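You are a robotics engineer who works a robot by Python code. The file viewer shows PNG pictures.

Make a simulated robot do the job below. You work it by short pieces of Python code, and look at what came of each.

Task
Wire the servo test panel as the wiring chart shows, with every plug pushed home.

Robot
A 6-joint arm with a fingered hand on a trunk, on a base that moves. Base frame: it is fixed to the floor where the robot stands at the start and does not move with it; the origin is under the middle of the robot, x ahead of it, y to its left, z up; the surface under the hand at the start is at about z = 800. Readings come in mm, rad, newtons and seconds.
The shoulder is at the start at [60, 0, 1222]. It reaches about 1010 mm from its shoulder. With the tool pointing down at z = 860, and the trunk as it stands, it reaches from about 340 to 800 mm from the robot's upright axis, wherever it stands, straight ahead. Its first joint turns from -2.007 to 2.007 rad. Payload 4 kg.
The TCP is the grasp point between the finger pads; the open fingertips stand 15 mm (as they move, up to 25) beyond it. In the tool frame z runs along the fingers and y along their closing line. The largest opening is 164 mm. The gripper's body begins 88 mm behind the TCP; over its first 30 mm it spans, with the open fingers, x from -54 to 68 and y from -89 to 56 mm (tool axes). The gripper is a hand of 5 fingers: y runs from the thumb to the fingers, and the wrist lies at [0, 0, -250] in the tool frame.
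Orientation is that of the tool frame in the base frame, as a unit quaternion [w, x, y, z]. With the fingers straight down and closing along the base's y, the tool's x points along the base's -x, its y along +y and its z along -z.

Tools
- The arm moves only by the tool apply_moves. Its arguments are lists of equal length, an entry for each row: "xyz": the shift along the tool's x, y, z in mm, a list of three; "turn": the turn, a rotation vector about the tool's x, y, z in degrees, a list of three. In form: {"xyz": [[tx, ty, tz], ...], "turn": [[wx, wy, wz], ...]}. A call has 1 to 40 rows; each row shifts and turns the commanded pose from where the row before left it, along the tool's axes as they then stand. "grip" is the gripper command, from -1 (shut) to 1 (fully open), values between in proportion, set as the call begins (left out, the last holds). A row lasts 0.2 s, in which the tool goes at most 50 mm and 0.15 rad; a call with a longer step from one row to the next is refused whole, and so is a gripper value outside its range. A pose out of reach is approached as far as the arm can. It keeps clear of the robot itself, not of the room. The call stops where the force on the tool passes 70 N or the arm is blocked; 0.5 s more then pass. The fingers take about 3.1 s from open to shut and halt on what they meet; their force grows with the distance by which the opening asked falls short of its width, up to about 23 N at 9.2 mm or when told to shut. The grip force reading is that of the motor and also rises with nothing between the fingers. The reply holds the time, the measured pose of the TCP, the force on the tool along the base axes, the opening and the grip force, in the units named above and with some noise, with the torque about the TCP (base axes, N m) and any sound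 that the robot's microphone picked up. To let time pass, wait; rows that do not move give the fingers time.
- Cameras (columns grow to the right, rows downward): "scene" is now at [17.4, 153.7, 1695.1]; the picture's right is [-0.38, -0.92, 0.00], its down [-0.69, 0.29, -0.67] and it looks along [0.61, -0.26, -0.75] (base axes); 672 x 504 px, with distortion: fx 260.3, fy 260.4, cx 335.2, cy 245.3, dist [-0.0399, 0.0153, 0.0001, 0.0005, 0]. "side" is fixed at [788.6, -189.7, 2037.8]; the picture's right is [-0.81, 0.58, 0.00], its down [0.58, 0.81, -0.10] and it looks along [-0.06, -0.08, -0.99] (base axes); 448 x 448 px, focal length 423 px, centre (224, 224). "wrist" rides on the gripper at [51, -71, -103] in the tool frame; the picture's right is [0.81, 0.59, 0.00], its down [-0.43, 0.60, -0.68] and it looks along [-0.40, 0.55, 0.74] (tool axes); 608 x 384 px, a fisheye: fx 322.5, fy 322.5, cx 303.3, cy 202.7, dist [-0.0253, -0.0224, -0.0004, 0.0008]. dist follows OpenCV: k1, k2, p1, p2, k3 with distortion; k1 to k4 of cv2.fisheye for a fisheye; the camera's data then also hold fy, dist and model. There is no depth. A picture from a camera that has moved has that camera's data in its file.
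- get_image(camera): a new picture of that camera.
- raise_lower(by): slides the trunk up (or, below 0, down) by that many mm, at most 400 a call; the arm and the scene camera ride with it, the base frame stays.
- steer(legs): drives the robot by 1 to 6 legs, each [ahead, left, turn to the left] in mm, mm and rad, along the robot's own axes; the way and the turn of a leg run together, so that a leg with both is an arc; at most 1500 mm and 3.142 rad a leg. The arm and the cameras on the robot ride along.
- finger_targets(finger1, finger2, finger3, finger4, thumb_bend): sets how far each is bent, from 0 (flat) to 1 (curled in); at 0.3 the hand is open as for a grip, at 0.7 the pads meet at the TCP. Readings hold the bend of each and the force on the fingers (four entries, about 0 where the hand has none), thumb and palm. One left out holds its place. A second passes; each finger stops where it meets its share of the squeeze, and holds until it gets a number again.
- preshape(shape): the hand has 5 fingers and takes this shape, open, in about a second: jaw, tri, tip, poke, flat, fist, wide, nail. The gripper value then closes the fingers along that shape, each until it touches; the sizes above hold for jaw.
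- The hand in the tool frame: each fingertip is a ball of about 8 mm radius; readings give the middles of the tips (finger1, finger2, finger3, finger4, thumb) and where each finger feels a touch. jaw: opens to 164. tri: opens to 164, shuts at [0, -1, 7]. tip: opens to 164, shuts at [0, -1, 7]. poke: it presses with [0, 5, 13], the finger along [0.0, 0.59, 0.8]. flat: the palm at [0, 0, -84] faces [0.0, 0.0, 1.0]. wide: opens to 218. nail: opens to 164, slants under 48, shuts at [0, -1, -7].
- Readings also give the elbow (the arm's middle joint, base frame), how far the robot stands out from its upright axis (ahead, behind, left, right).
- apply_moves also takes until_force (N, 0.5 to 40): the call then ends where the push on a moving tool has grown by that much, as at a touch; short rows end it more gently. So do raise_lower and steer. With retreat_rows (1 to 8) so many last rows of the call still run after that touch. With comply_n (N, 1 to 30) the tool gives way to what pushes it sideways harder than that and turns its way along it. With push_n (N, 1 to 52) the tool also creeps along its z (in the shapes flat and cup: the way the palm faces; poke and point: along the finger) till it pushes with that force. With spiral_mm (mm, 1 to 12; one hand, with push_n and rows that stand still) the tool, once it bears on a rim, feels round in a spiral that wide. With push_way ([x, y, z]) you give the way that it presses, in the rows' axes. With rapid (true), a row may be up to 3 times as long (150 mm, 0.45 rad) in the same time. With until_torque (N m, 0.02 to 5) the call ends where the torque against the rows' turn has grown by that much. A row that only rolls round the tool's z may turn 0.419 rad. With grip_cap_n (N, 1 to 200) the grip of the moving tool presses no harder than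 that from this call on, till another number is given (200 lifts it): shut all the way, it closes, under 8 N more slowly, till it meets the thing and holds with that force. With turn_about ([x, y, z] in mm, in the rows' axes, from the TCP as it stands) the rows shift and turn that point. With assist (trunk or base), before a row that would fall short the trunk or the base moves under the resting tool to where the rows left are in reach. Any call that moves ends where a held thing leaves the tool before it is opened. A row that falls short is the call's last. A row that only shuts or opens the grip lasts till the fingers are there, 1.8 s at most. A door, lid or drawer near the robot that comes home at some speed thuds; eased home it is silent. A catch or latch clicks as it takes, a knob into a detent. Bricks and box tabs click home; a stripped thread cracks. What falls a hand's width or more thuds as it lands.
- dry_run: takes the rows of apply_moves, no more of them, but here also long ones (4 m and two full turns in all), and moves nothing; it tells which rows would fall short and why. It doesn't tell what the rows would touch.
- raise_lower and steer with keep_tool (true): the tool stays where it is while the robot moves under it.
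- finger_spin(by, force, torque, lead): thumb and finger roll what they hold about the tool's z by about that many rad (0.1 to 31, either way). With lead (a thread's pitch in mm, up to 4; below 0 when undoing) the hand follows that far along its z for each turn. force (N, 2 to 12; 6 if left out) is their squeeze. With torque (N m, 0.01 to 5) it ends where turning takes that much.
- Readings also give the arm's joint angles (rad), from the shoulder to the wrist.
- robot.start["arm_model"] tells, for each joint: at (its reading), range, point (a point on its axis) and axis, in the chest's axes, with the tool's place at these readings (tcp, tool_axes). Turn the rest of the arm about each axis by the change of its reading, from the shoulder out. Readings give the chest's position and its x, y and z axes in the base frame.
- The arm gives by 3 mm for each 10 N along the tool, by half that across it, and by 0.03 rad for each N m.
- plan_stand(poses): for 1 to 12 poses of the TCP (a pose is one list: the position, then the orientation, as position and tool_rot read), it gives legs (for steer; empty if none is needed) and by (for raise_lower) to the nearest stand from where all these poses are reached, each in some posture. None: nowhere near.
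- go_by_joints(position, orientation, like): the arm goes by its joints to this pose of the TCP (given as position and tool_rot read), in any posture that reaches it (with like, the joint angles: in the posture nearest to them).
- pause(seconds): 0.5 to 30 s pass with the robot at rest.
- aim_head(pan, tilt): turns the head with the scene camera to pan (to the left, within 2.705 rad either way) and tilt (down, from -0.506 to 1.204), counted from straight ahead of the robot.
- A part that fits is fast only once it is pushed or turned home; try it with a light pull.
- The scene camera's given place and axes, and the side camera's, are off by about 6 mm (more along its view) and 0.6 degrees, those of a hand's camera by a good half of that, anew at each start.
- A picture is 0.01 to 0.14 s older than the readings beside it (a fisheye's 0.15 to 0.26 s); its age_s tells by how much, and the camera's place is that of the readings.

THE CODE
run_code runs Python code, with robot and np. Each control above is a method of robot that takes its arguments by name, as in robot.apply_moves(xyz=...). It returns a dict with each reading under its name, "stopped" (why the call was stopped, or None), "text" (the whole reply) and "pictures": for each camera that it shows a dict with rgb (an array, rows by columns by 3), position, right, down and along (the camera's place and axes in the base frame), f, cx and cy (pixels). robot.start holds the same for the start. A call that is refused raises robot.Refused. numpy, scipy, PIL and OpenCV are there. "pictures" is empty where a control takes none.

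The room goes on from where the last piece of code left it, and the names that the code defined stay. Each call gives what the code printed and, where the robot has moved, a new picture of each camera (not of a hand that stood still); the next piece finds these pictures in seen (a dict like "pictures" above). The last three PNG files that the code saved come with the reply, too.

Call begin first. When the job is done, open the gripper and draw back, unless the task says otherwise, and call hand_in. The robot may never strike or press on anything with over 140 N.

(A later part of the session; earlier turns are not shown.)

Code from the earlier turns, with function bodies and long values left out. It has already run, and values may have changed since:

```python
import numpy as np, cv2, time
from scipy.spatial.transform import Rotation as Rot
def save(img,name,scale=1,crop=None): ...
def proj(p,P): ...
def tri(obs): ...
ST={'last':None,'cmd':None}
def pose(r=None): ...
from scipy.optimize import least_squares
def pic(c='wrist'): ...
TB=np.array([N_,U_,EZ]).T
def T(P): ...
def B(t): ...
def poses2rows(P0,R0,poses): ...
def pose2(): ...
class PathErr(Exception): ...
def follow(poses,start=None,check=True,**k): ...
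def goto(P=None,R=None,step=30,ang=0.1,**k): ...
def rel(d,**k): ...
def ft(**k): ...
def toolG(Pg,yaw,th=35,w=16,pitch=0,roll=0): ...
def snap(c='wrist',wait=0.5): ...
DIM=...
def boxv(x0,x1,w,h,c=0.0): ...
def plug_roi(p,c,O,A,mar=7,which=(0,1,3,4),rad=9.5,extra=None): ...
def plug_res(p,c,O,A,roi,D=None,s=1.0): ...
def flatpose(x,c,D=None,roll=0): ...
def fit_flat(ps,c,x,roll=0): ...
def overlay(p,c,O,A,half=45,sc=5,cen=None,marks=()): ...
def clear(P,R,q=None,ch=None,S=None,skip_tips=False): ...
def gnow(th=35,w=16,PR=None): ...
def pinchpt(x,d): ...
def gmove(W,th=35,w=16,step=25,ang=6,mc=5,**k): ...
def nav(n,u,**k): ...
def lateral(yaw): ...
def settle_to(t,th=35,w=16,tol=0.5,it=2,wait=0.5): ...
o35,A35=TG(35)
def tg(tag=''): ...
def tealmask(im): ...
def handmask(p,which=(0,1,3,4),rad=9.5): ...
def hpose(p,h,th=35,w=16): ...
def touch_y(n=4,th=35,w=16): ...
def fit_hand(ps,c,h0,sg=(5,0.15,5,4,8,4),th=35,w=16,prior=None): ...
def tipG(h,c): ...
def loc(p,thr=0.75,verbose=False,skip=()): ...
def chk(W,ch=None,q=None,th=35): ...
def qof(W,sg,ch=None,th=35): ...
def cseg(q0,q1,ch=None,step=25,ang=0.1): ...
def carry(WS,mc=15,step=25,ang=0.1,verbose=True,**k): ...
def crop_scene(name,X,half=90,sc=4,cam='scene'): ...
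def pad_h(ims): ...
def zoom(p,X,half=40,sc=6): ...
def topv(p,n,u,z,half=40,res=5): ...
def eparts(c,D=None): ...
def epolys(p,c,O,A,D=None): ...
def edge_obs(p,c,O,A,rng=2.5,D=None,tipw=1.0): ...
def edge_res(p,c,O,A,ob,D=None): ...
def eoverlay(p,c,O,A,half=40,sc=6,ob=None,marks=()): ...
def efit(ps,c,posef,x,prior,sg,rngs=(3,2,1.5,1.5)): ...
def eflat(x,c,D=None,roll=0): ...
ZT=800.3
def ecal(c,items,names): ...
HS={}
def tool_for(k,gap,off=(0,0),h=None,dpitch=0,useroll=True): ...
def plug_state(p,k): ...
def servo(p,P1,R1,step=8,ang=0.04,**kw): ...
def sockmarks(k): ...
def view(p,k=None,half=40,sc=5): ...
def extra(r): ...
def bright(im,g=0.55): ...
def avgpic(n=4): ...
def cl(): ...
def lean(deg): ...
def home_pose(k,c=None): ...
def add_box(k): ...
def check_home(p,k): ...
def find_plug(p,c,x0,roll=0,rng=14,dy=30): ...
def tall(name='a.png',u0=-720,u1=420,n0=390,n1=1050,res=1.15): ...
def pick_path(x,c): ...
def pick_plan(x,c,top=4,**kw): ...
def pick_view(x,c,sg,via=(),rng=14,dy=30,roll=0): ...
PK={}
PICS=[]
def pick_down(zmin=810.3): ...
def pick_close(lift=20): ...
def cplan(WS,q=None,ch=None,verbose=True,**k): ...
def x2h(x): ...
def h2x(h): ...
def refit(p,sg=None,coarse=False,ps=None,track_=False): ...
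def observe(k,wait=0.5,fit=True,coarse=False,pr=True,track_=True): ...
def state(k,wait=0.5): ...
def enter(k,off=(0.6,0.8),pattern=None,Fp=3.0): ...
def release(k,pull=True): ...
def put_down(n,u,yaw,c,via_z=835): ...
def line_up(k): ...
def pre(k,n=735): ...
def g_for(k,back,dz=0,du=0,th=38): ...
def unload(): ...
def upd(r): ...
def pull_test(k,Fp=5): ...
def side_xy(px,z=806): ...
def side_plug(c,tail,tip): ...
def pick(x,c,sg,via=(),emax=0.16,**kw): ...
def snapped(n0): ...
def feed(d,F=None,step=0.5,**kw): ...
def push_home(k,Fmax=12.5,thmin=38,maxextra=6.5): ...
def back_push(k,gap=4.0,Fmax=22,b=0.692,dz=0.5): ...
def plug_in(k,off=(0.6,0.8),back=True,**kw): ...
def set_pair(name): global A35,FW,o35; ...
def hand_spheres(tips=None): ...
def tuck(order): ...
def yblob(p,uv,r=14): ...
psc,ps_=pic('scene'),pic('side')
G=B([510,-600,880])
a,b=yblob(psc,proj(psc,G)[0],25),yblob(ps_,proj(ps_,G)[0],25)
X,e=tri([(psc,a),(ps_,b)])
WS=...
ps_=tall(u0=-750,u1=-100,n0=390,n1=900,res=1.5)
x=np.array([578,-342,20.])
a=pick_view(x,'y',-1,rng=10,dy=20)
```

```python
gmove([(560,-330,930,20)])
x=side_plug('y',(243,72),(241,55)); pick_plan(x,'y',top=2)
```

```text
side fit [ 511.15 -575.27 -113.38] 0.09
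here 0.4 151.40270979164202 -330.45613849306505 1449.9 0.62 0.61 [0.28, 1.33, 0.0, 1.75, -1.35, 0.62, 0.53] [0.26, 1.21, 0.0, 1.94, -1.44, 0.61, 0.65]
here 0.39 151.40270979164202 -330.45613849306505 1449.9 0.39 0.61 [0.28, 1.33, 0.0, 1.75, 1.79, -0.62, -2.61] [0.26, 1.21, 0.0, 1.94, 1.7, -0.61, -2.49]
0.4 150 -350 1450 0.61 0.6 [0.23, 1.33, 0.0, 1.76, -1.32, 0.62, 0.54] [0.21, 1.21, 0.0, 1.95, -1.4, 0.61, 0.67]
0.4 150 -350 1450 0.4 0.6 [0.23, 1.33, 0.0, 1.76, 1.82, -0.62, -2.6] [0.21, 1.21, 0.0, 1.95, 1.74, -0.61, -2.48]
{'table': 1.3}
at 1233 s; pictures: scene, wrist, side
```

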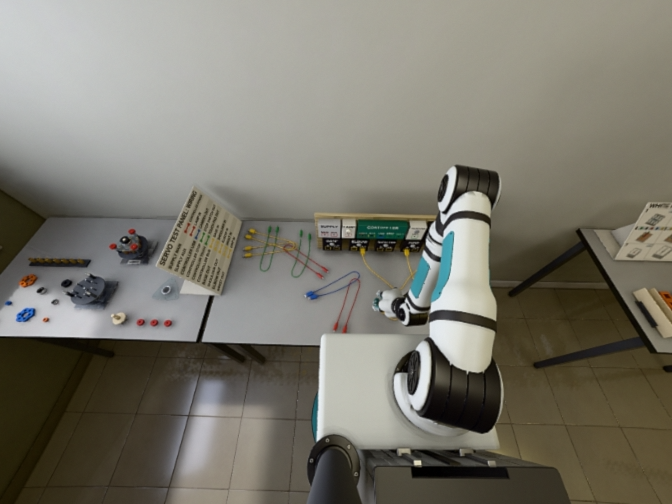

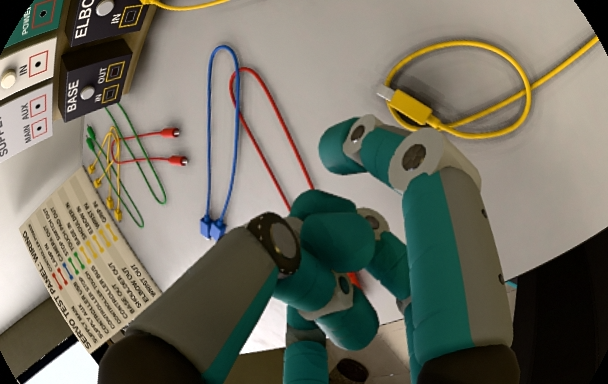

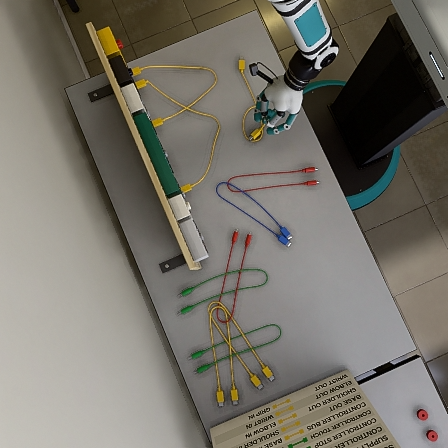

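```python
pick(x,'y',-1)
if 'h' in HS and ST['last']['finger forces'][0]>5:
    carry([((520,-580,1000,-113),-1),((530,-600,1130,-100),-1)],step=12); upd(robot.pause(seconds=1)); tg()
    ps_=pic('side'); save(topv(ps_,560,-400,805,130,2.5),'b.png')
```

```text
carry 30 rows margin 0.23 {} yaw 17..-113 pitch -3..7 q [ 0.28  1.22  1.84  1.81 -0.62 -2.64]
plug [ 508.97 -573.66 -114.09] res 0.08
other roll res 0.21
down at [ 516.4  -559.76  810.46] want [ 516.11 -557.69] touch [(1, np.float64(799.9))] F [0.0, 0.2, 0.96]
 b [0.68, 0.79, 0.69, 0.92, 1.0] f3 [ 0.36 14.1   3.79] f1 [  1.49 -14.15   3.24] ff [8.4, 0.1, 8.4, 0.0, 0.1]
touch [ 1.67 -8.24  3.14] [0.66 8.27 3.51]
h [16.68  0.55  0.2   2.02 -0.07 -0.11] e 0.26
carry 26 rows margin 0.03 {'table': 39.1} yaw -114..-100 pitch -0..0 q [ 0.36  0.58  2.3   1.76 -0.61 -2.97]
Traceback (most recent call last):
  File "code93", line 4, in <module>
    carry([((520,-580,1000,-113),-1),((530,-600,1130,-100),-1)],step=12); upd(robot.pause(seconds=1)); tg()
    ~~~~~^^^^^^^^^^^^^^^^^^^^^^^^^^^^^^^^^^^^^^^^^^^^^^^^^^^^^^^^^^^^^^^
  File "code48", line 33, in carry
    if m<0.04 or min(c.values())<mc: raise PathErr('carry refused %s %s'%(m,c))
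                                     ^^^^^^^^^^^^^^^^^^^^^^^^^^^^^^^^^^^^^^^^^^
PathErr: carry refused 0.03408174673797504 {'table': 39.1, 'mods': 198.2, 'board': 234.6, 'wall': 420.0, 'kBASE': 353.6, 'kELB': 275.6, 'kSH': 232.2, 'kGRIP': 224.6, 'kWR': 245.2, 'kLAMPK': 275.8, 'kPADK': 194.6, 'kCAMK': 221.1, 'kSWK': 246.4, 'pWR_OUT': 241.6, 'pGRIP_IN': 216.6, 'pELB_OUT': 276.0, 'pWR_IN': 228.7, 'chart': 789.7}
at 1256 s; pictures: scene, wrist, side, a.png
```

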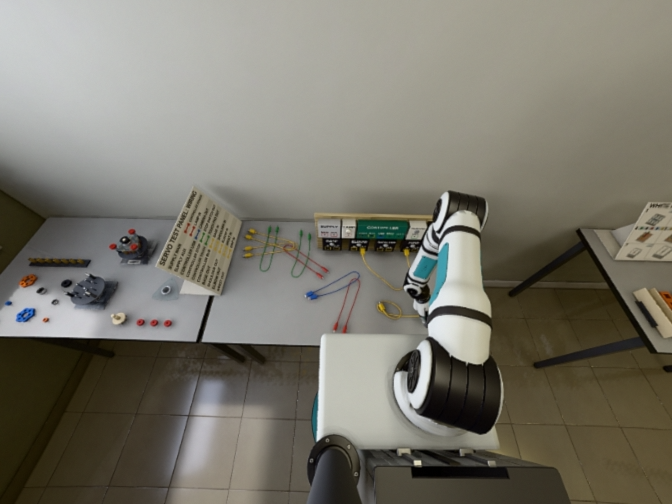

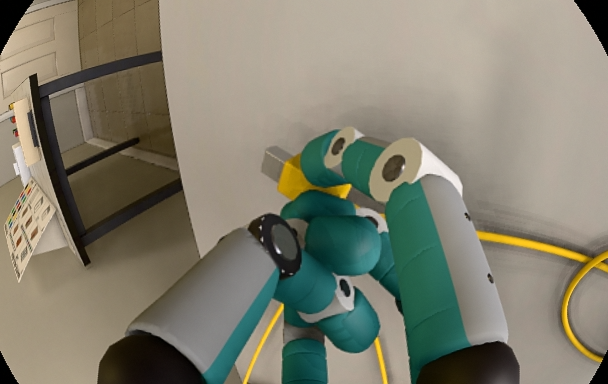

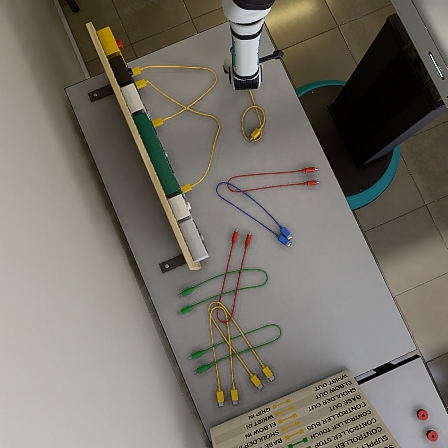

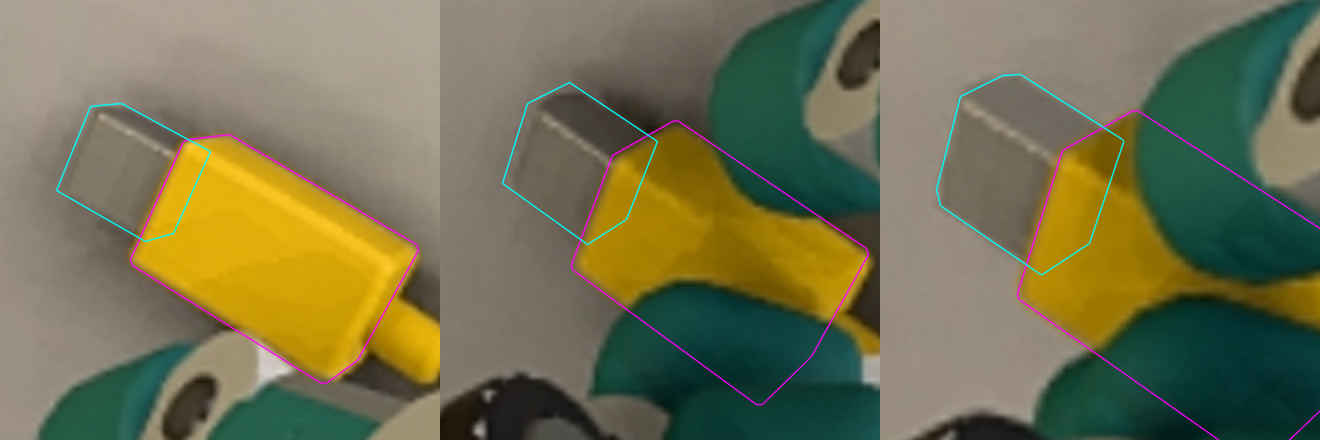

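```python
def carry(WS,mc=15,step=25,ang=0.1,verbose=True,**k):
    QS,PS,m,c=cplan(WS,step=step,ang=ang,verbose=verbose)
    if m<0.04 or min(c.values())<mc: raise PathErr('carry refused')
    xyz,turn=poses2rows(*pose2(),PS)
    for i in range(0,len(xyz),12):
        r=upd(robot.apply_moves(xyz=xyz[i:i+12],turn=turn[i:i+12],**k))
        if r['stopped']: raise PathErr('STOP '+r['stopped'])
        j=min(i+12,len(xyz))-1; e=np.linalg.norm(pose()[0]-PS[j][0])
        if e>12: raise PathErr('off path by %.0f: %s want %s'%(e,r['joint angles'],QS[j]))
    e=np.abs(np.array(r['joint angles'])-QS[-1]).max()
    if e>0.1: raise PathErr('joints %s want %s'%(r['joint angles'],QS[-1]))
    return r
carry([((530,-570,950,-105),-1),((600,-620,1120,-20,-10),-1)],step=12); upd(robot.pause(seconds=1)); tg()
ps_=pic('side'); save(topv(ps_,560,-400,805,130,2.5),'b.png')
```

```text
carry 30 rows margin 0.16 {'table': 39.6} yaw -113..-20 pitch -10..0 q [ 0.8   0.66  2.4  -0.49 -0.71 -2.46]
 b [0.68, 0.8, 0.69, 0.92, 1.0] f3 [ 0.43 12.6   3.72] f1 [  1.49 -14.15   3.24] ff [8.4, 0.1, 8.5, 0.0, 0.0]
at 1266 s; pictures: scene, wrist, side, b.png
```

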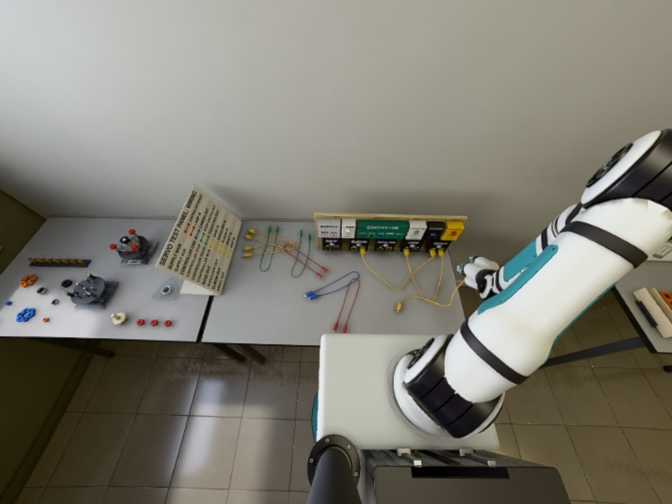

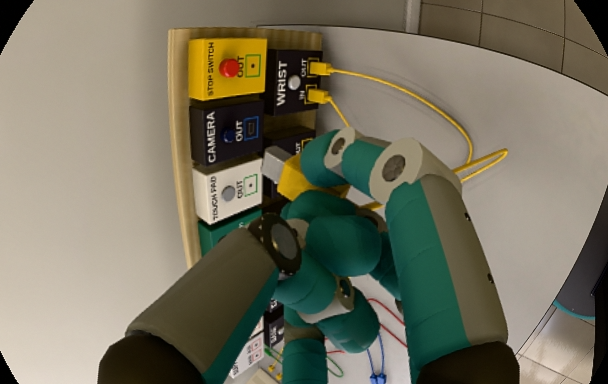

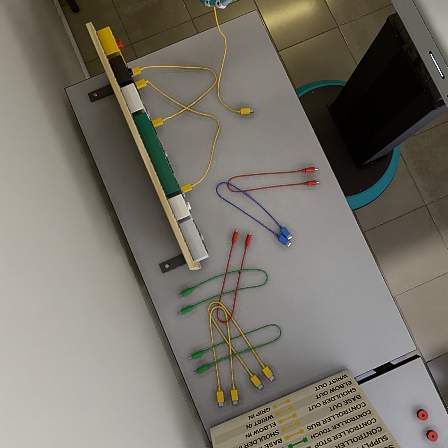

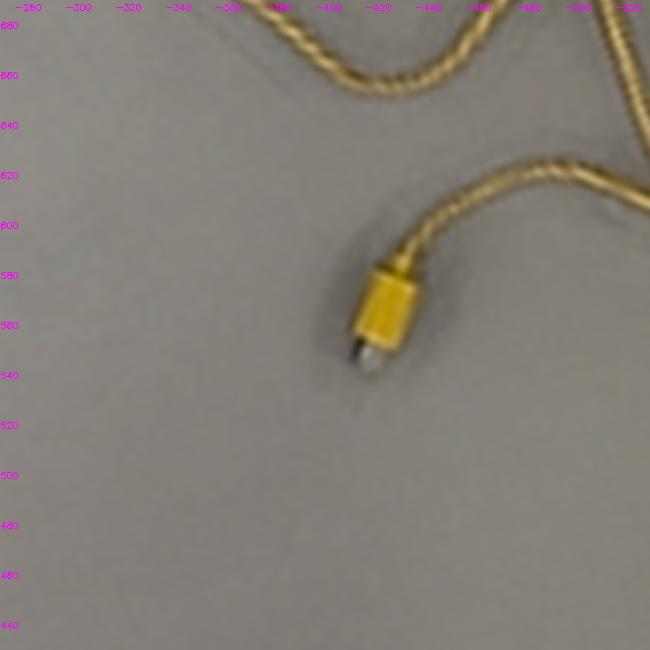

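```python
k='SH_OUT'
carry([((680,-480,980,0),-1),pre(k)],step=20); tg()
plug_in(k)
```

```text
carry 19 rows margin 0.18 {} yaw -18..0 pitch -9..1 q [ 0.17  1.35  1.8  -0.16 -0.62 -2.52]
 b [0.68, 0.8, 0.69, 0.92, 1.0] f3 [ 0.43 12.6   3.72] f1 [  1.49 -14.15   3.24] ff [8.4, 0.1, 8.4, 0.0, 0.0]
tip [-69.79   5.27  10.31] ang [ 3.1 -0.4 -0.1] x [15.5  0.  -0.3  2.7 -0.5 -0.3] e 0.37 nl 5 F [ 0.3 -0.  -0.6] ff 8.6 8.5
tip [-22.71  -1.72  -1.22] ang [ 0.2  1.9 -0.2] x [15.5  0.  -0.1  2.8  1.5 -0.3] e 0.35 nl 4 F [ 0.2 -0.1 -0.1] ff 8.5 8.4
  probe [0. 0.] tip [4.55 0.24 1.38] F [-1.7 -0.6 -0.2] depth 3.5 stopped
   [1295.7] heard: snap
  push depth/force 4.4/1.3(-0.8,-0.3) 5.3/3.8(-1.4,0.3) 7.4/3.2(-0.8,-0.0) 9.2/5.3(-0.6,0.2) 11.2/8.1(-1.3,0.7) 12.1/9.4(-0.7,1.4) 13.5/11.3(-0.2,3.0) 14.5/12.4(-0.9,2.8) 17.6/10.1(-1.0,1.3) ff [10.2, 1.9, 9.0, 0.0, 0.0, 0.0] {'mods': 6.5, 'kSH': 3.5}
  pull [ 1.8  1.4 -2.7]
home check SH_OUT [-0.37 -0.04  0.68 -0.12 -0.88  0.28] e 0.38 nl 6
done: ['WR_OUT', 'GRIP_IN', 'ELB_OUT', 'WR_IN', 'SH_OUT']
at 1309 s; pictures: scene, wrist, side, a.png
```

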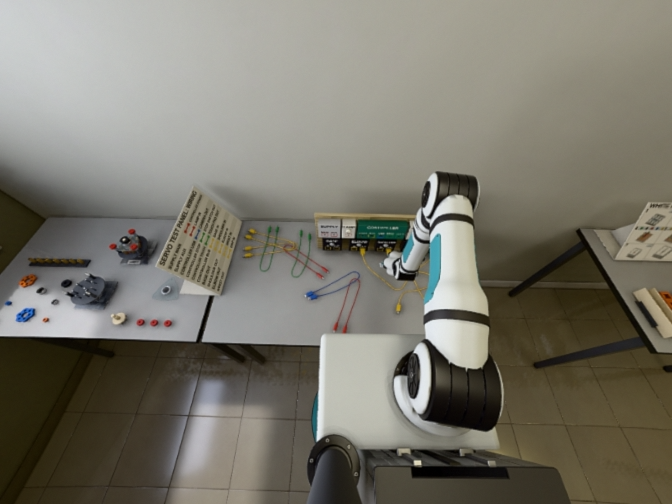

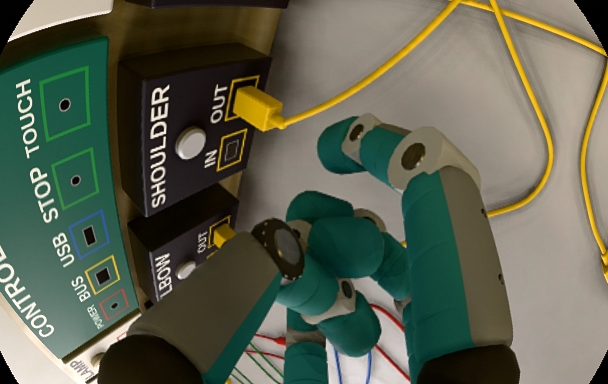

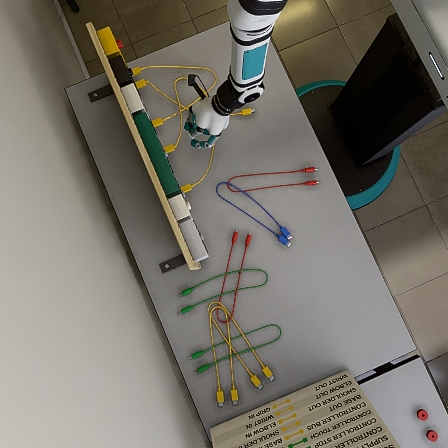

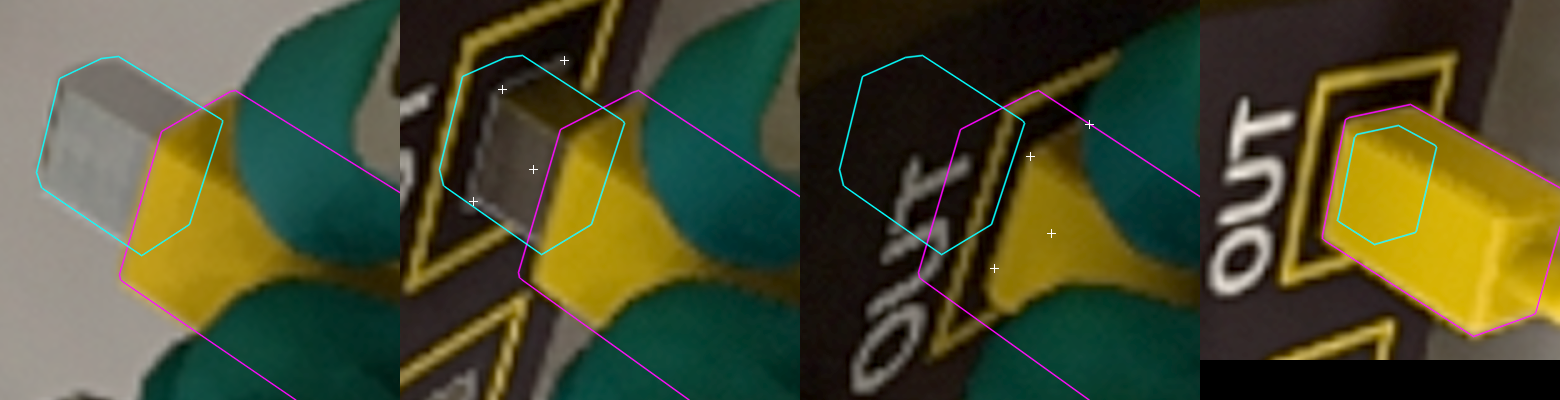

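```python
gmove([(720,-395,960,0)])
x=side_plug('y',(237,111),(255,113)); pick_plan(x,'y',top=1)
pick(x,'y',1)
```

```text
side fit [ 549.61 -420.65  168.12] 0.09
here 0.4 151.20712592664535 -330.4979350449918 1449.4 0.49 0.91 [0.32, 1.41, 0.0, 1.42, -0.08, 0.92, 0.59] [0.24, 1.3, 0.0, 1.53, -0.03, 0.92, 0.61]
0.4 150 -350 1450 0.5 0.9 [0.28, 1.41, 0.0, 1.44, -0.05, 0.91, 0.6] [0.21, 1.3, 0.0, 1.54, 0.0, 0.91, 0.63]
{'table': 2.6}
carry 32 rows margin 0.49 {} yaw -5..-192 pitch 0..34 q [ 0.32  1.3   1.52 -0.08  0.93  0.58]
plug [ 547.61 -420.59  171.74] res 0.25
other roll res 0.07
at 1319 s; pictures: scene, wrist, side, a.png
```

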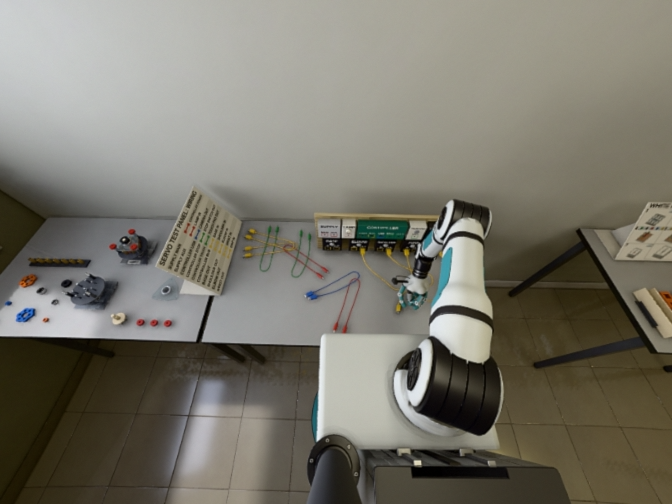

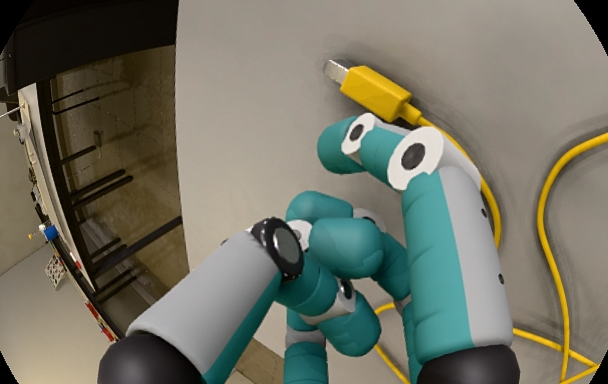

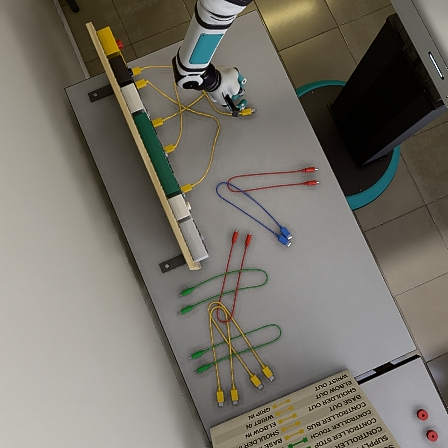

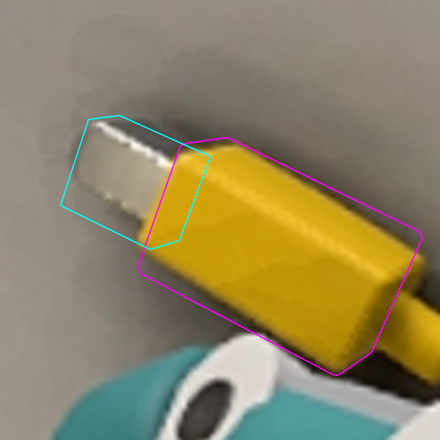

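```python
def tip_over(x,c,side=-1,z=823,d=23):
    g=pinchpt(x,13); gmove([(*g,845,x[2]),(*g,z+8,x[2])]); settle_to([*g,z],tol=0.7)
    rel([*(lateral(x[2])*side*d),0],step=2.5); rel([0,0,22],step=8)
    x=np.array(x); x[:2]+=lateral(x[2])*side*14; return x
def review(x,c,**kw):
    W=pick_path(x,c); gmove([W[1]]); p=snap(); x,e=find_plug(p,c,x,**kw); e2=fit_flat([p],c,x,roll=90)[1] if c in 'yb' else 9
    print('plug',x,'res %.2f, on side %.2f'%(e,e2)); PK.update(x=x,c=c,p=p,roll=0); PICS.append(p); return x,e<min(e2,0.16),overlay(p,c,*flatpose(x,c),half=55,sc=4)
x,e=find_plug(PK['p'],'y',PK['x'],roll=90,rng=5,dy=5); print(x,e)
x=tip_over(x,'y'); x,ok,im=review(x,'y'); ims=[im]
if ok: ims+=[pick_down(),pick_close()]
save(pad_h(ims),'a.png')
```

```text
[ 549.13 -418.56  166.32] 0.0745406811124291
plug [ 553.78 -400.71  155.57] res 0.25, on side 0.09
at 1327 s; pictures: scene, wrist, side, a.png
```

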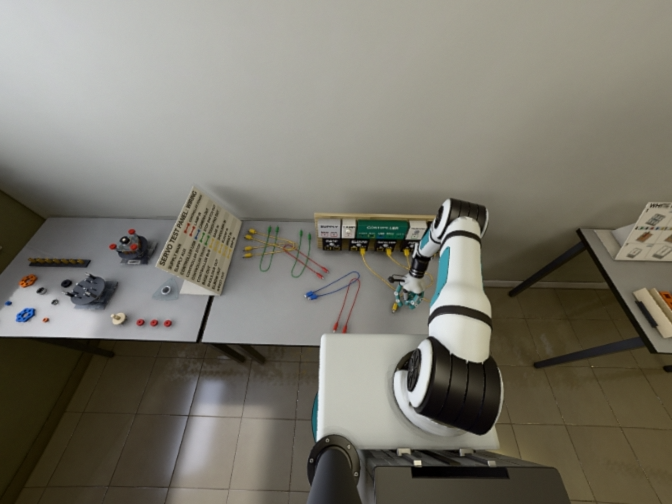

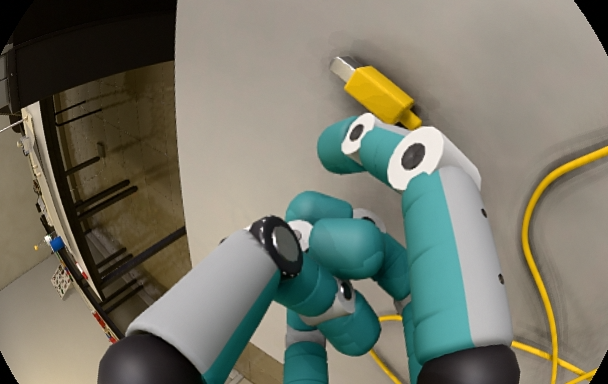

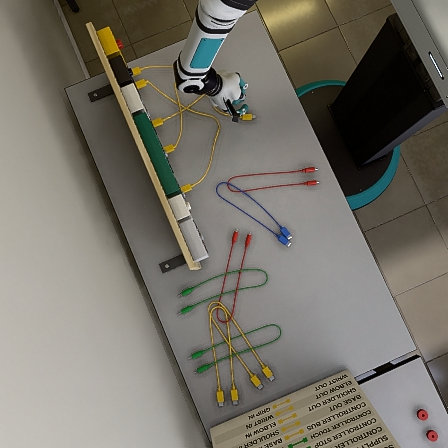

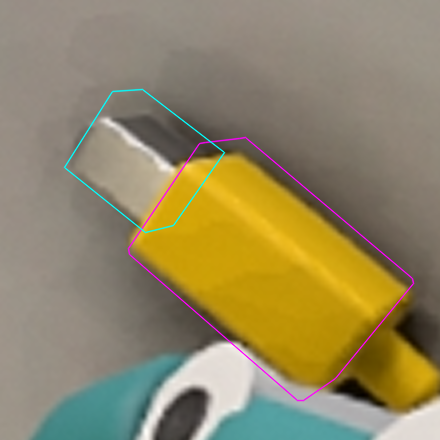

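```python
def tip_over(x,c,side=-1,z=815.5):
    g=pinchpt(x,13); gmove([(*g,845,x[2]),(*g,z+8,x[2])]); settle_to([*g,z],tol=0.7); L=lateral(x[2])*side
    P,R=pose2(); pts=[(3,0),(5.5,0),(7.5,2),(9.5,4),(11.5,6),(13.5,7.8),(16,9),(19,10),(22,10.5),(25,10.5),(28,10.5),(28,18),(28,28)]
    follow([(P+B([*(L*a),b]),R) for a,b in pts],(P,R))
    x=np.array(x); x[:2]+=L*16; return x
x,e=find_plug(PK['p'],'y',PK['x'],roll=90,rng=5,dy=10); print(x,e)
x=tip_over(x,'y'); x,ok,im=review(x,'y'); ims=[im]
if ok: ims+=[pick_down(),pick_close()]
save(pad_h(ims),'a.png')
```

```text
[ 554.73 -400.79  156.96] 0.08576031672944019
plug [ 554.99 -397.82  159.38] res 0.47, on side 0.43
at 1334 s; pictures: scene, wrist, side, a.png
```

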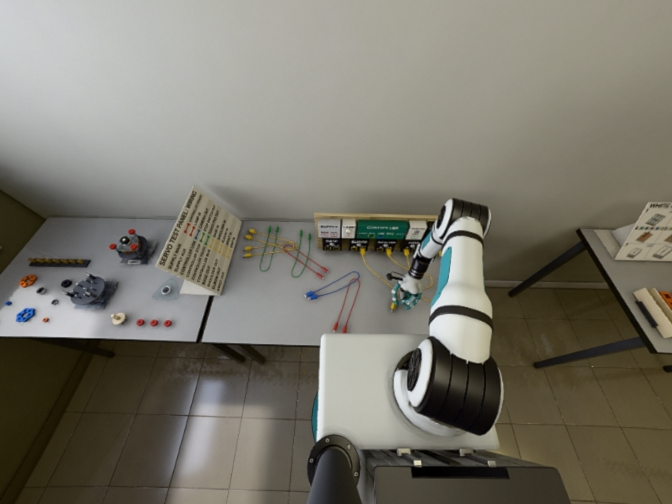

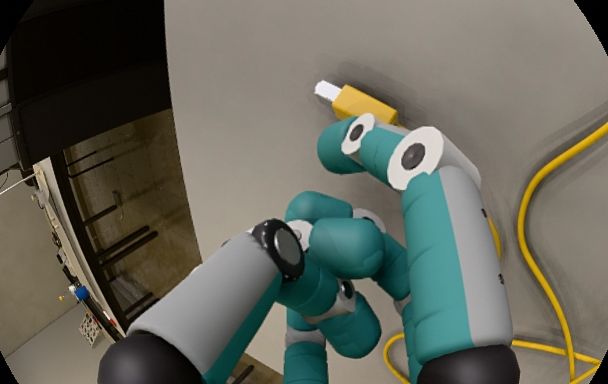

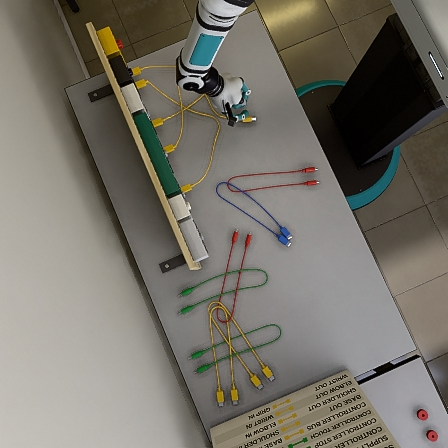

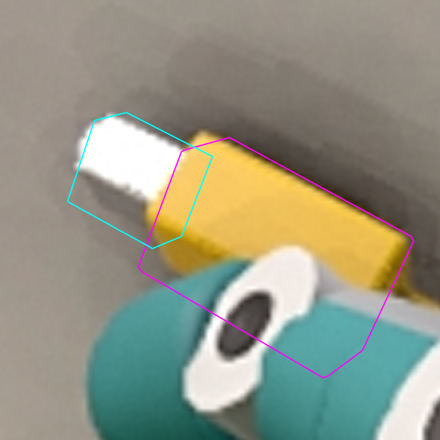

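```python
def free_pose(x):  # n,u,yaw,roll,pitch,dz
    A=TB@Rot.from_euler('ZYX',[x[2],x[4],x[3]],degrees=True).as_matrix(); D=DIM['y']; v=boxv(-D['L'],0,D['W']-.5,D['H']-1)@A.T
    return B([x[0],x[1],ZT-v[:,2].min()+x[5]]),A
def fit_free(ps,c,x):
    best=None
    for r0 in (0,30,60,90,120,150):
        y=np.array([x[0],x[1],x[2],r0,0,0.]); 
        for s,mar in((3,14),(1,6)):
            rois=[plug_roi(p,c,*free_pose(y),mar=mar) for p in ps]; y0=y.copy(); sc=np.array([1,1,1,3,1,1.])
            f=lambda d:np.concatenate([plug_res(p,c,*free_pose(y0+(d-1)*sc),roi,s=s) for p,roi in zip(ps,rois)]+[(y0+(d-1)*sc)[4:]/[10,2]])
            r=least_squares(f,np.ones(6),loss='soft_l1',f_scale=0.3,diff_step=0.05,max_nfev=15); y=y0+(r.x-1)*sc
        e=np.sqrt((r.fun**2).mean())
        if best is None or e<best[1]: best=(y,e)
    return best
g=pinchpt(x,17); L=lateral(x[2])
gmove([(*(g+50*L),848,x[2])]); pa=snap()
gmove([(*(g-15*L-25*np.array([np.cos(np.radians(x[2])),np.sin(np.radians(x[2]))])),848,x[2])]); pb=snap()
y,e=fit_free([pa,pb],'y',x); print(y,e)
save(pad_h([overlay(pp,'y',*free_pose(y),half=70,sc=4) for pp in(pa,pb)]),'a.png')
```

```text
[ 558.   -396.62  160.54  127.71    1.14    0.49] 0.07444707595307071
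at 1337 s; pictures: scene, wrist, side, a.png
```

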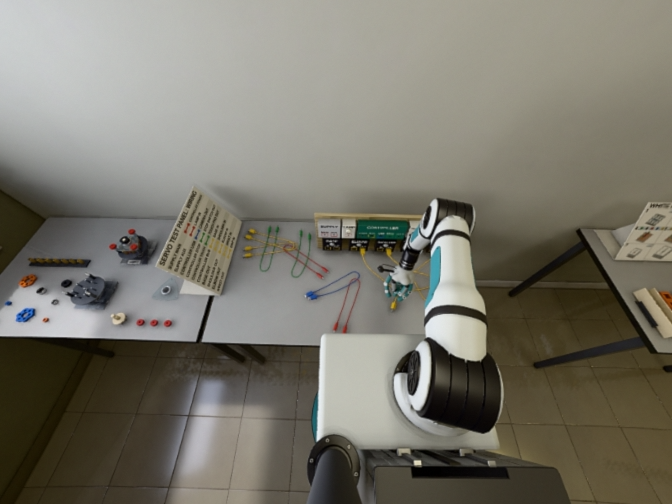

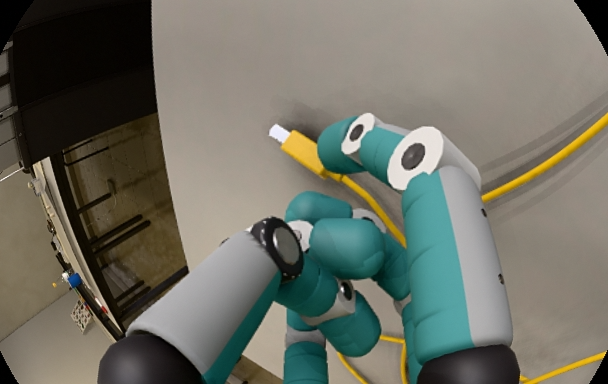

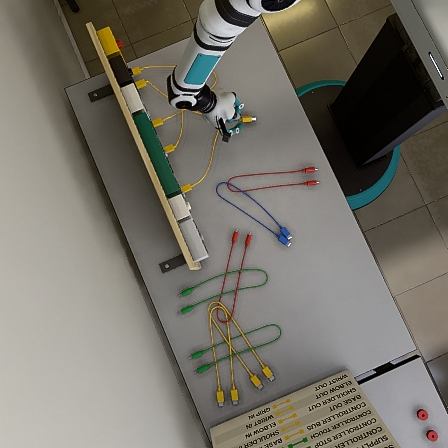

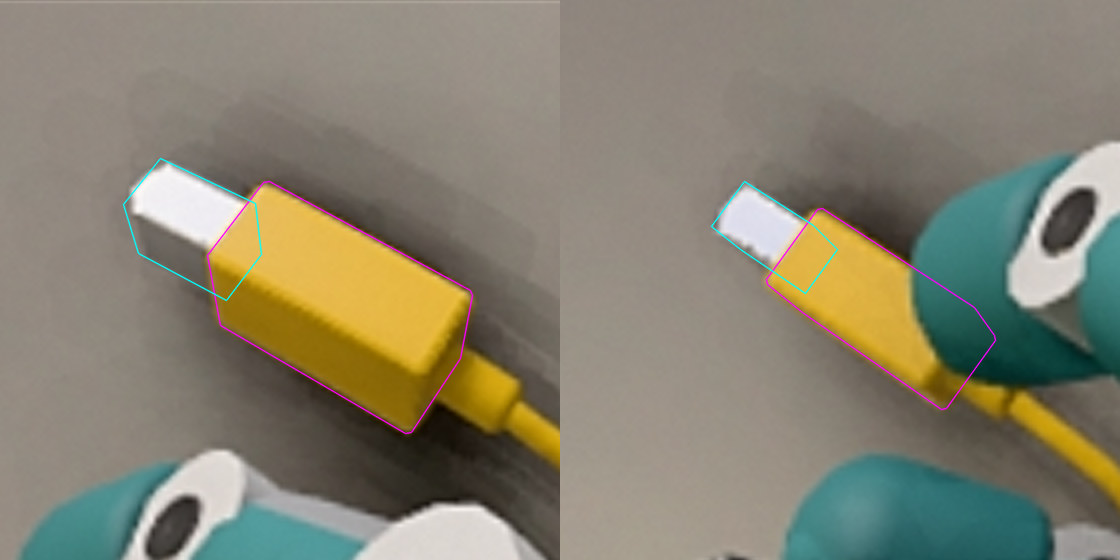

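```python
x=y[:3].copy(); g=pinchpt(x,13); L=-lateral(x[2])
gmove([(*g,848,x[2]),(*g,832,x[2])]); settle_to([*g,824],tol=0.7)
P,R=pose2(); pts=[(3,0),(6,0),(9,0.5),(12,1.3),(15,2),(18,2.3),(21,2.3),(24,2),(27,1),(29,0),(29,10),(29,24)]
follow([(P+B([*(L*a),b]),R) for a,b in pts],(P,R)); x[:2]+=L*8
x,ok,im=review(x,'y'); ims=[im]
if ok: ims+=[pick_down(),pick_close()]
else: print(fit_free([PK['p']],'y',x))
save(pad_h(ims),'a.png')
```

```text
plug [ 553.19 -399.98  164.67] res 0.47, on side 0.43
(array([ 553.33, -397.75,  164.44,  111.95,   -6.41,   -6.55]), np.float64(0.35657799058597206))
at 1345 s; pictures: scene, wrist, side, a.png
```

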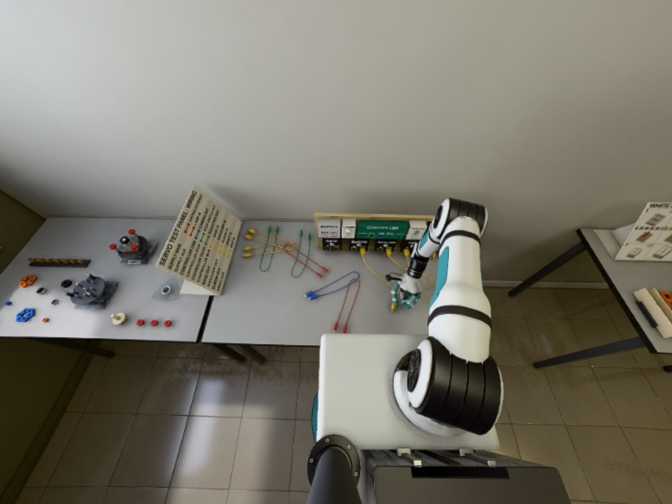

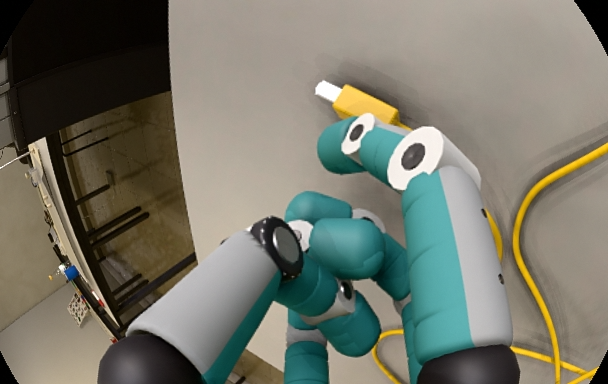

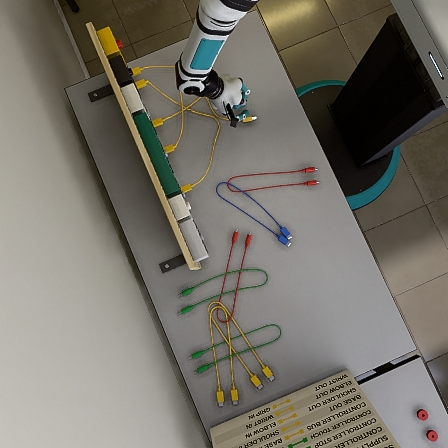

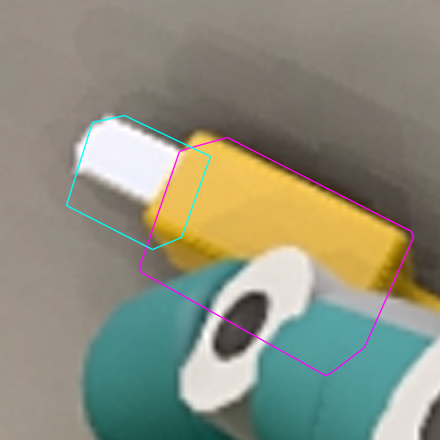

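```python
g=pinchpt(x,17); L=lateral(x[2])
gmove([(*(g+50*L),848,x[2])]); pa=snap(); y,e=fit_free([pa],'y',[557,-397,162]); print(y,e)
x=y[:3].copy(); g=pinchpt(x,13); L=-lateral(x[2])
gmove([(*g,848,x[2]),(*g,832,x[2])]); settle_to([*g,823],tol=0.7); ims=[zoom(snap(),(300,150),55,3)]
for d in ([12,0],[6,0],[6,-1],[5,-2]):
    rel([*(L*d[0]),d[1]],step=2); ims.append(zoom(snap(),(300,170),55,3))
save(pad_h(ims),'a.png')
```

```text
[ 556.32 -397.48  165.49  123.87    1.08    1.71] 0.07276330829152147
at 1357 s; pictures: scene, wrist, side, a.png
```

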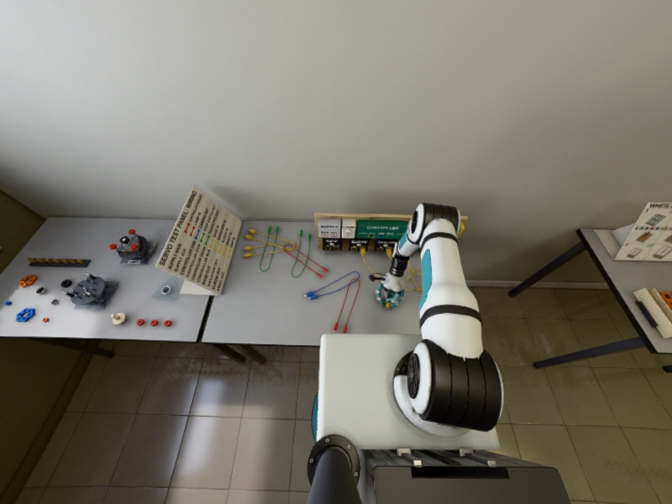

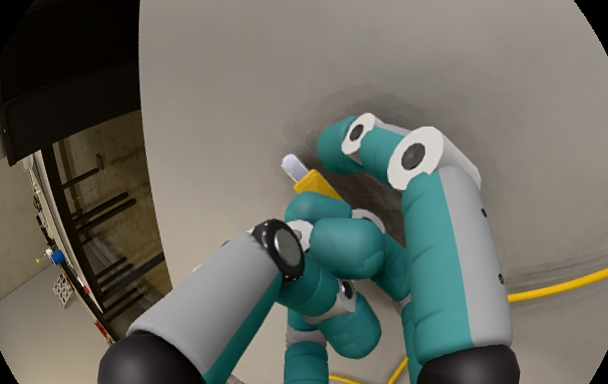

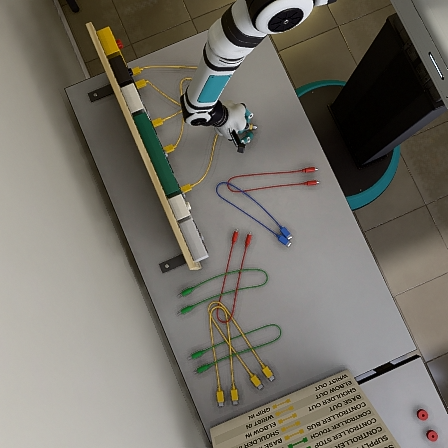

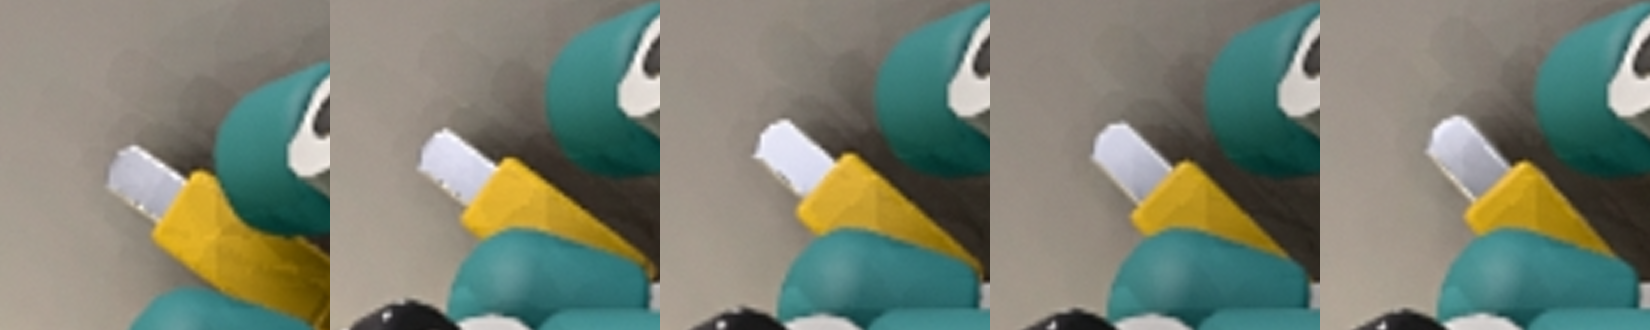

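```python
rel([0,0,28],step=8); x[:2]+=L*15
g=pinchpt(x,17); gmove([(*(g+50*lateral(x[2])),848,x[2])]); pa=snap(); y,e=fit_free([pa],'y',x); print(y,e)
ims=[overlay(pa,'y',*free_pose(y),half=55,sc=4)]
def gpose(n,u,z,yaw,pitch=0,roll=0): return toolG((n,u,z),yaw,pitch=pitch,roll=roll)
def twist(y,r0,r1):
    x=y[:3]; g=pinchpt(x,15)
    goto(*gpose(*g,848,x[2],roll=r0)); goto(*gpose(*g,832,x[2],roll=r0),step=8); settle_to([*g,830],tol=0.7)
    for i in range(3):
        rel([0,0,812-gnow()[2]],step=1,until_force=1.6); upd(robot.pause(seconds=0.5))
        if ST['last'].get('touch'): break
    print('down',gnow(),ST['last'].get('touch')); rel([0,0,1.2])
    ft(finger1=0.65,finger3=0.65); ft(finger1=0.8,finger3=0.8); upd(robot.pause(seconds=0.5)); tg()
    rel([0,0,22],step=5); im=[zoom(snap(),(300,170),55,4)]
    P,R=gpose(*g,838,x[2],roll=r1); print({a:round(b) for a,b in clear(P,R).items() if b<30}); goto(P,R,ang=0.06); tg()
    cmin=clear(*pose2())['table']; r=rel([0,0,-(cmin+2)],step=1,until_force=1.6); print(r['stopped'],gnow(),clear(*pose2())['table']); rel([0,0,1])
    ft(finger1=0.66,finger3=0.66); ft(finger1=0.62,finger3=0.62); im.append(zoom(snap(),(300,170),55,4))
    P,R=pose2(); goto(P+(R@A35[:,2])*35,R,step=6); goto(*gpose(*g,860,x[2])); ft(finger1=0.635,finger3=0.635); return im
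if e<0.12 and 110<y[3]<145:
    ims+=twist(y,-15,38)
    gmove([(*(g+45*lateral(x[2])),846,x[2])]); pa=snap(); y,e=fit_free([pa],'y',y[:3]); print(y,e); ims.append(overlay(pa,'y',*free_pose(y),half=55,sc=4))
save(pad_h(ims),'a.png')
```

```text
[ 567.01 -373.41  149.91  125.41   -0.08    2.44] 0.0557373646125812
down [ 579.9  -379.04  815.93  149.98   -0.15  -15.41] [None, None, [-12.1, 26.8, 11.0], None, None]
 b [0.7, 0.8, 0.69, 0.93, 1.0] f3 [ 1.36 12.17  4.01] f1 [ -0.04 -11.72   4.61] ff [10.0, 0.1, 8.8, 0.0, 0.1]
{'table': 25, 'mods': 3}
 b [0.7, 0.8, 0.69, 0.93, 1.0] f3 [ 1.36 12.17  4.01] f1 [ -0.04 -11.72   4.61] ff [9.4, 0.1, 9.4, 0.0, 0.0]
Traceback (most recent call last):
  File "code102", line 20, in <module>
    ims+=twist(y,-15,38)
         ~~~~~^^^^^^^^^^
  File "code102", line 16, in twist
    cmin=clear(*pose2())['table']; r=rel([0,0,-(cmin+2)],step=1,until_force=1.6); print(r['stopped'],gnow(),clear(*pose2())['table']); rel([0,0,1])
                                     ~~~^^^^^^^^^^^^^^^^^^^^^^^^^^^^^^^^^^^^^^^^
PathErr: path margin 0.03 step 0.01 last [ 0.02  1.87  0.    0.75 -0.16  1.39  1.46]
at 1377 s; pictures: scene, wrist, side
```

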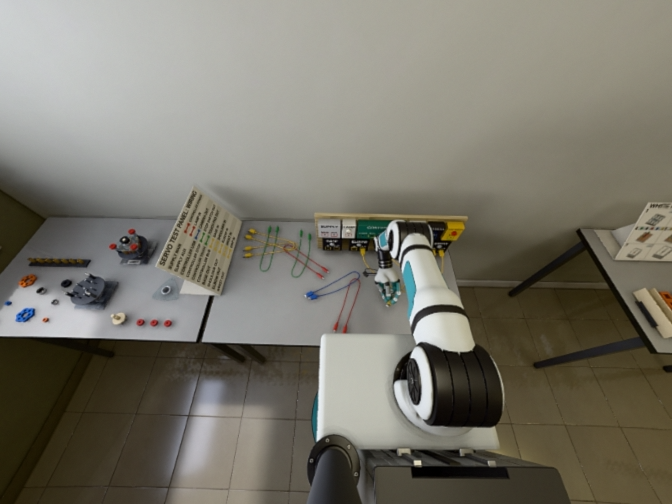

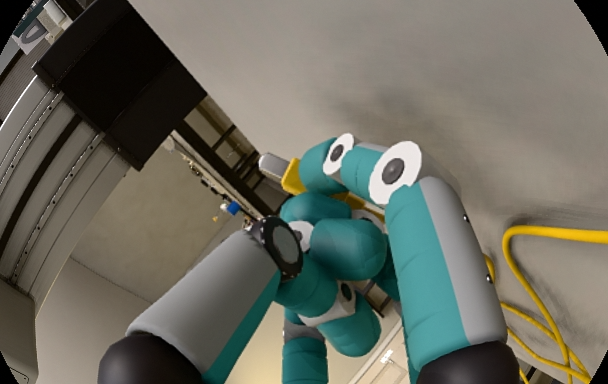

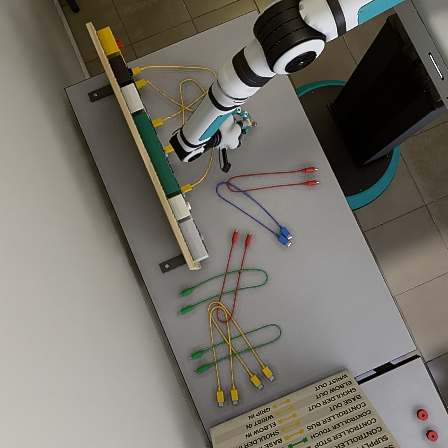

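```python
import inspect
names=[k for k,v in globals().items() if callable(v) and hasattr(v,'__code__')]
print(names)
print(gnow())
```

```text
['save', 'camR', 'Kof', 'ray_c', 'ray', 'proj_c', 'proj', 'onplane', 'onz', 'tri', 'q2R', 'R2q', 'unit', 'rv', 'upd', 'pose', 'brief', 'rows_between', 'still', 'least_squares', 'chest', '_rot', 'fk', 'ik', 'ik_all', 'send', 'goto', 'dry', 'pic', 'T', 'B', 'fl', 'sd', 'ortho', 'az', 'Rlook', 'base_pose', 'drive_to', 'chest_at', 'Rt', 'Rchart', 'chart_tilt', 'chart_place', 'topview', 'cp2', 'Rview', 'cam_to', 'front', 'log', 'shift', 'snap', 'setcam', '_2d', 'wrap', 'ika', 'margin', 'track', 'line', 'poses2rows', 'pose2', 'follow', 'jpath', 'rel', 'ft', 'tplane', 'fs', 'fw', 'rep', 'tuck', 'TG', 'toolG', 'look', 'jgo', 'chan', 'frame_tpl', 'subpix', 'det_sock', 'BA', 'patch', 'boxv', 'cylv', 'parts', 'hull2', 'sdpoly', 'sig', 'softcol', 'finger_pts', 'handmask', 'plug_polys', 'plug_roi', 'plug_res', 'flatpose', 'fit_flat', 'overlay', 'fit_dims', 'hand_spheres', 'box_d', 'clear', 'minclear', 'base_ok', 'gpath', 'stand_search', 'gnow', 'pinchpt', 'gmove', 'nav', 'lateral', 'touchinfo', 'inhand', 'outhand', 'probe', 'tg', 'settle_to', 'tealmask', '_hm', 'hpose', 'touch_y', 'fit_hand', 'tipG', 'loc', 'chk', 'qof', 'cseg', 'cplan', 'carry', 'crop_scene', 'pad_h', 'zoom', 'topv', 'map_coordinates', 'eparts', 'epolys', 'edge_obs', 'edge_res', 'eoverlay', 'efit', 'eflat', 'ecal', 'refit', 'tool_for', 'plug_state', 'servo', 'sockmarks', 'observe', 'view', 'feed', 'extra', 'bright', 'avgpic', 'cl', 'lean', 'home_pose', 'check_home', 'add_box', 'find_plug', 'tall', 'pick_path', 'pick_plan', 'pick_view', 'pick_down', 'pick_close', 'x2h', 'h2x', 'state', 'enter', 'push_home', 'release', 'put_down', 'line_up', 'plug_in', 'pre', 'g_for', 'unload',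 'back_push', 'pull_test', 'side_xy', 'side_plug', 'pick', 'snapped', 'set_pair', 'yblob', 'tip_over', 'review', 'free_pose', 'fit_free', 'gpose', 'twist']
[ 581.13 -381.3   837.73  149.61   -0.06   38.25]
at 1377 s; pictures: none, as the robot has not moved
```

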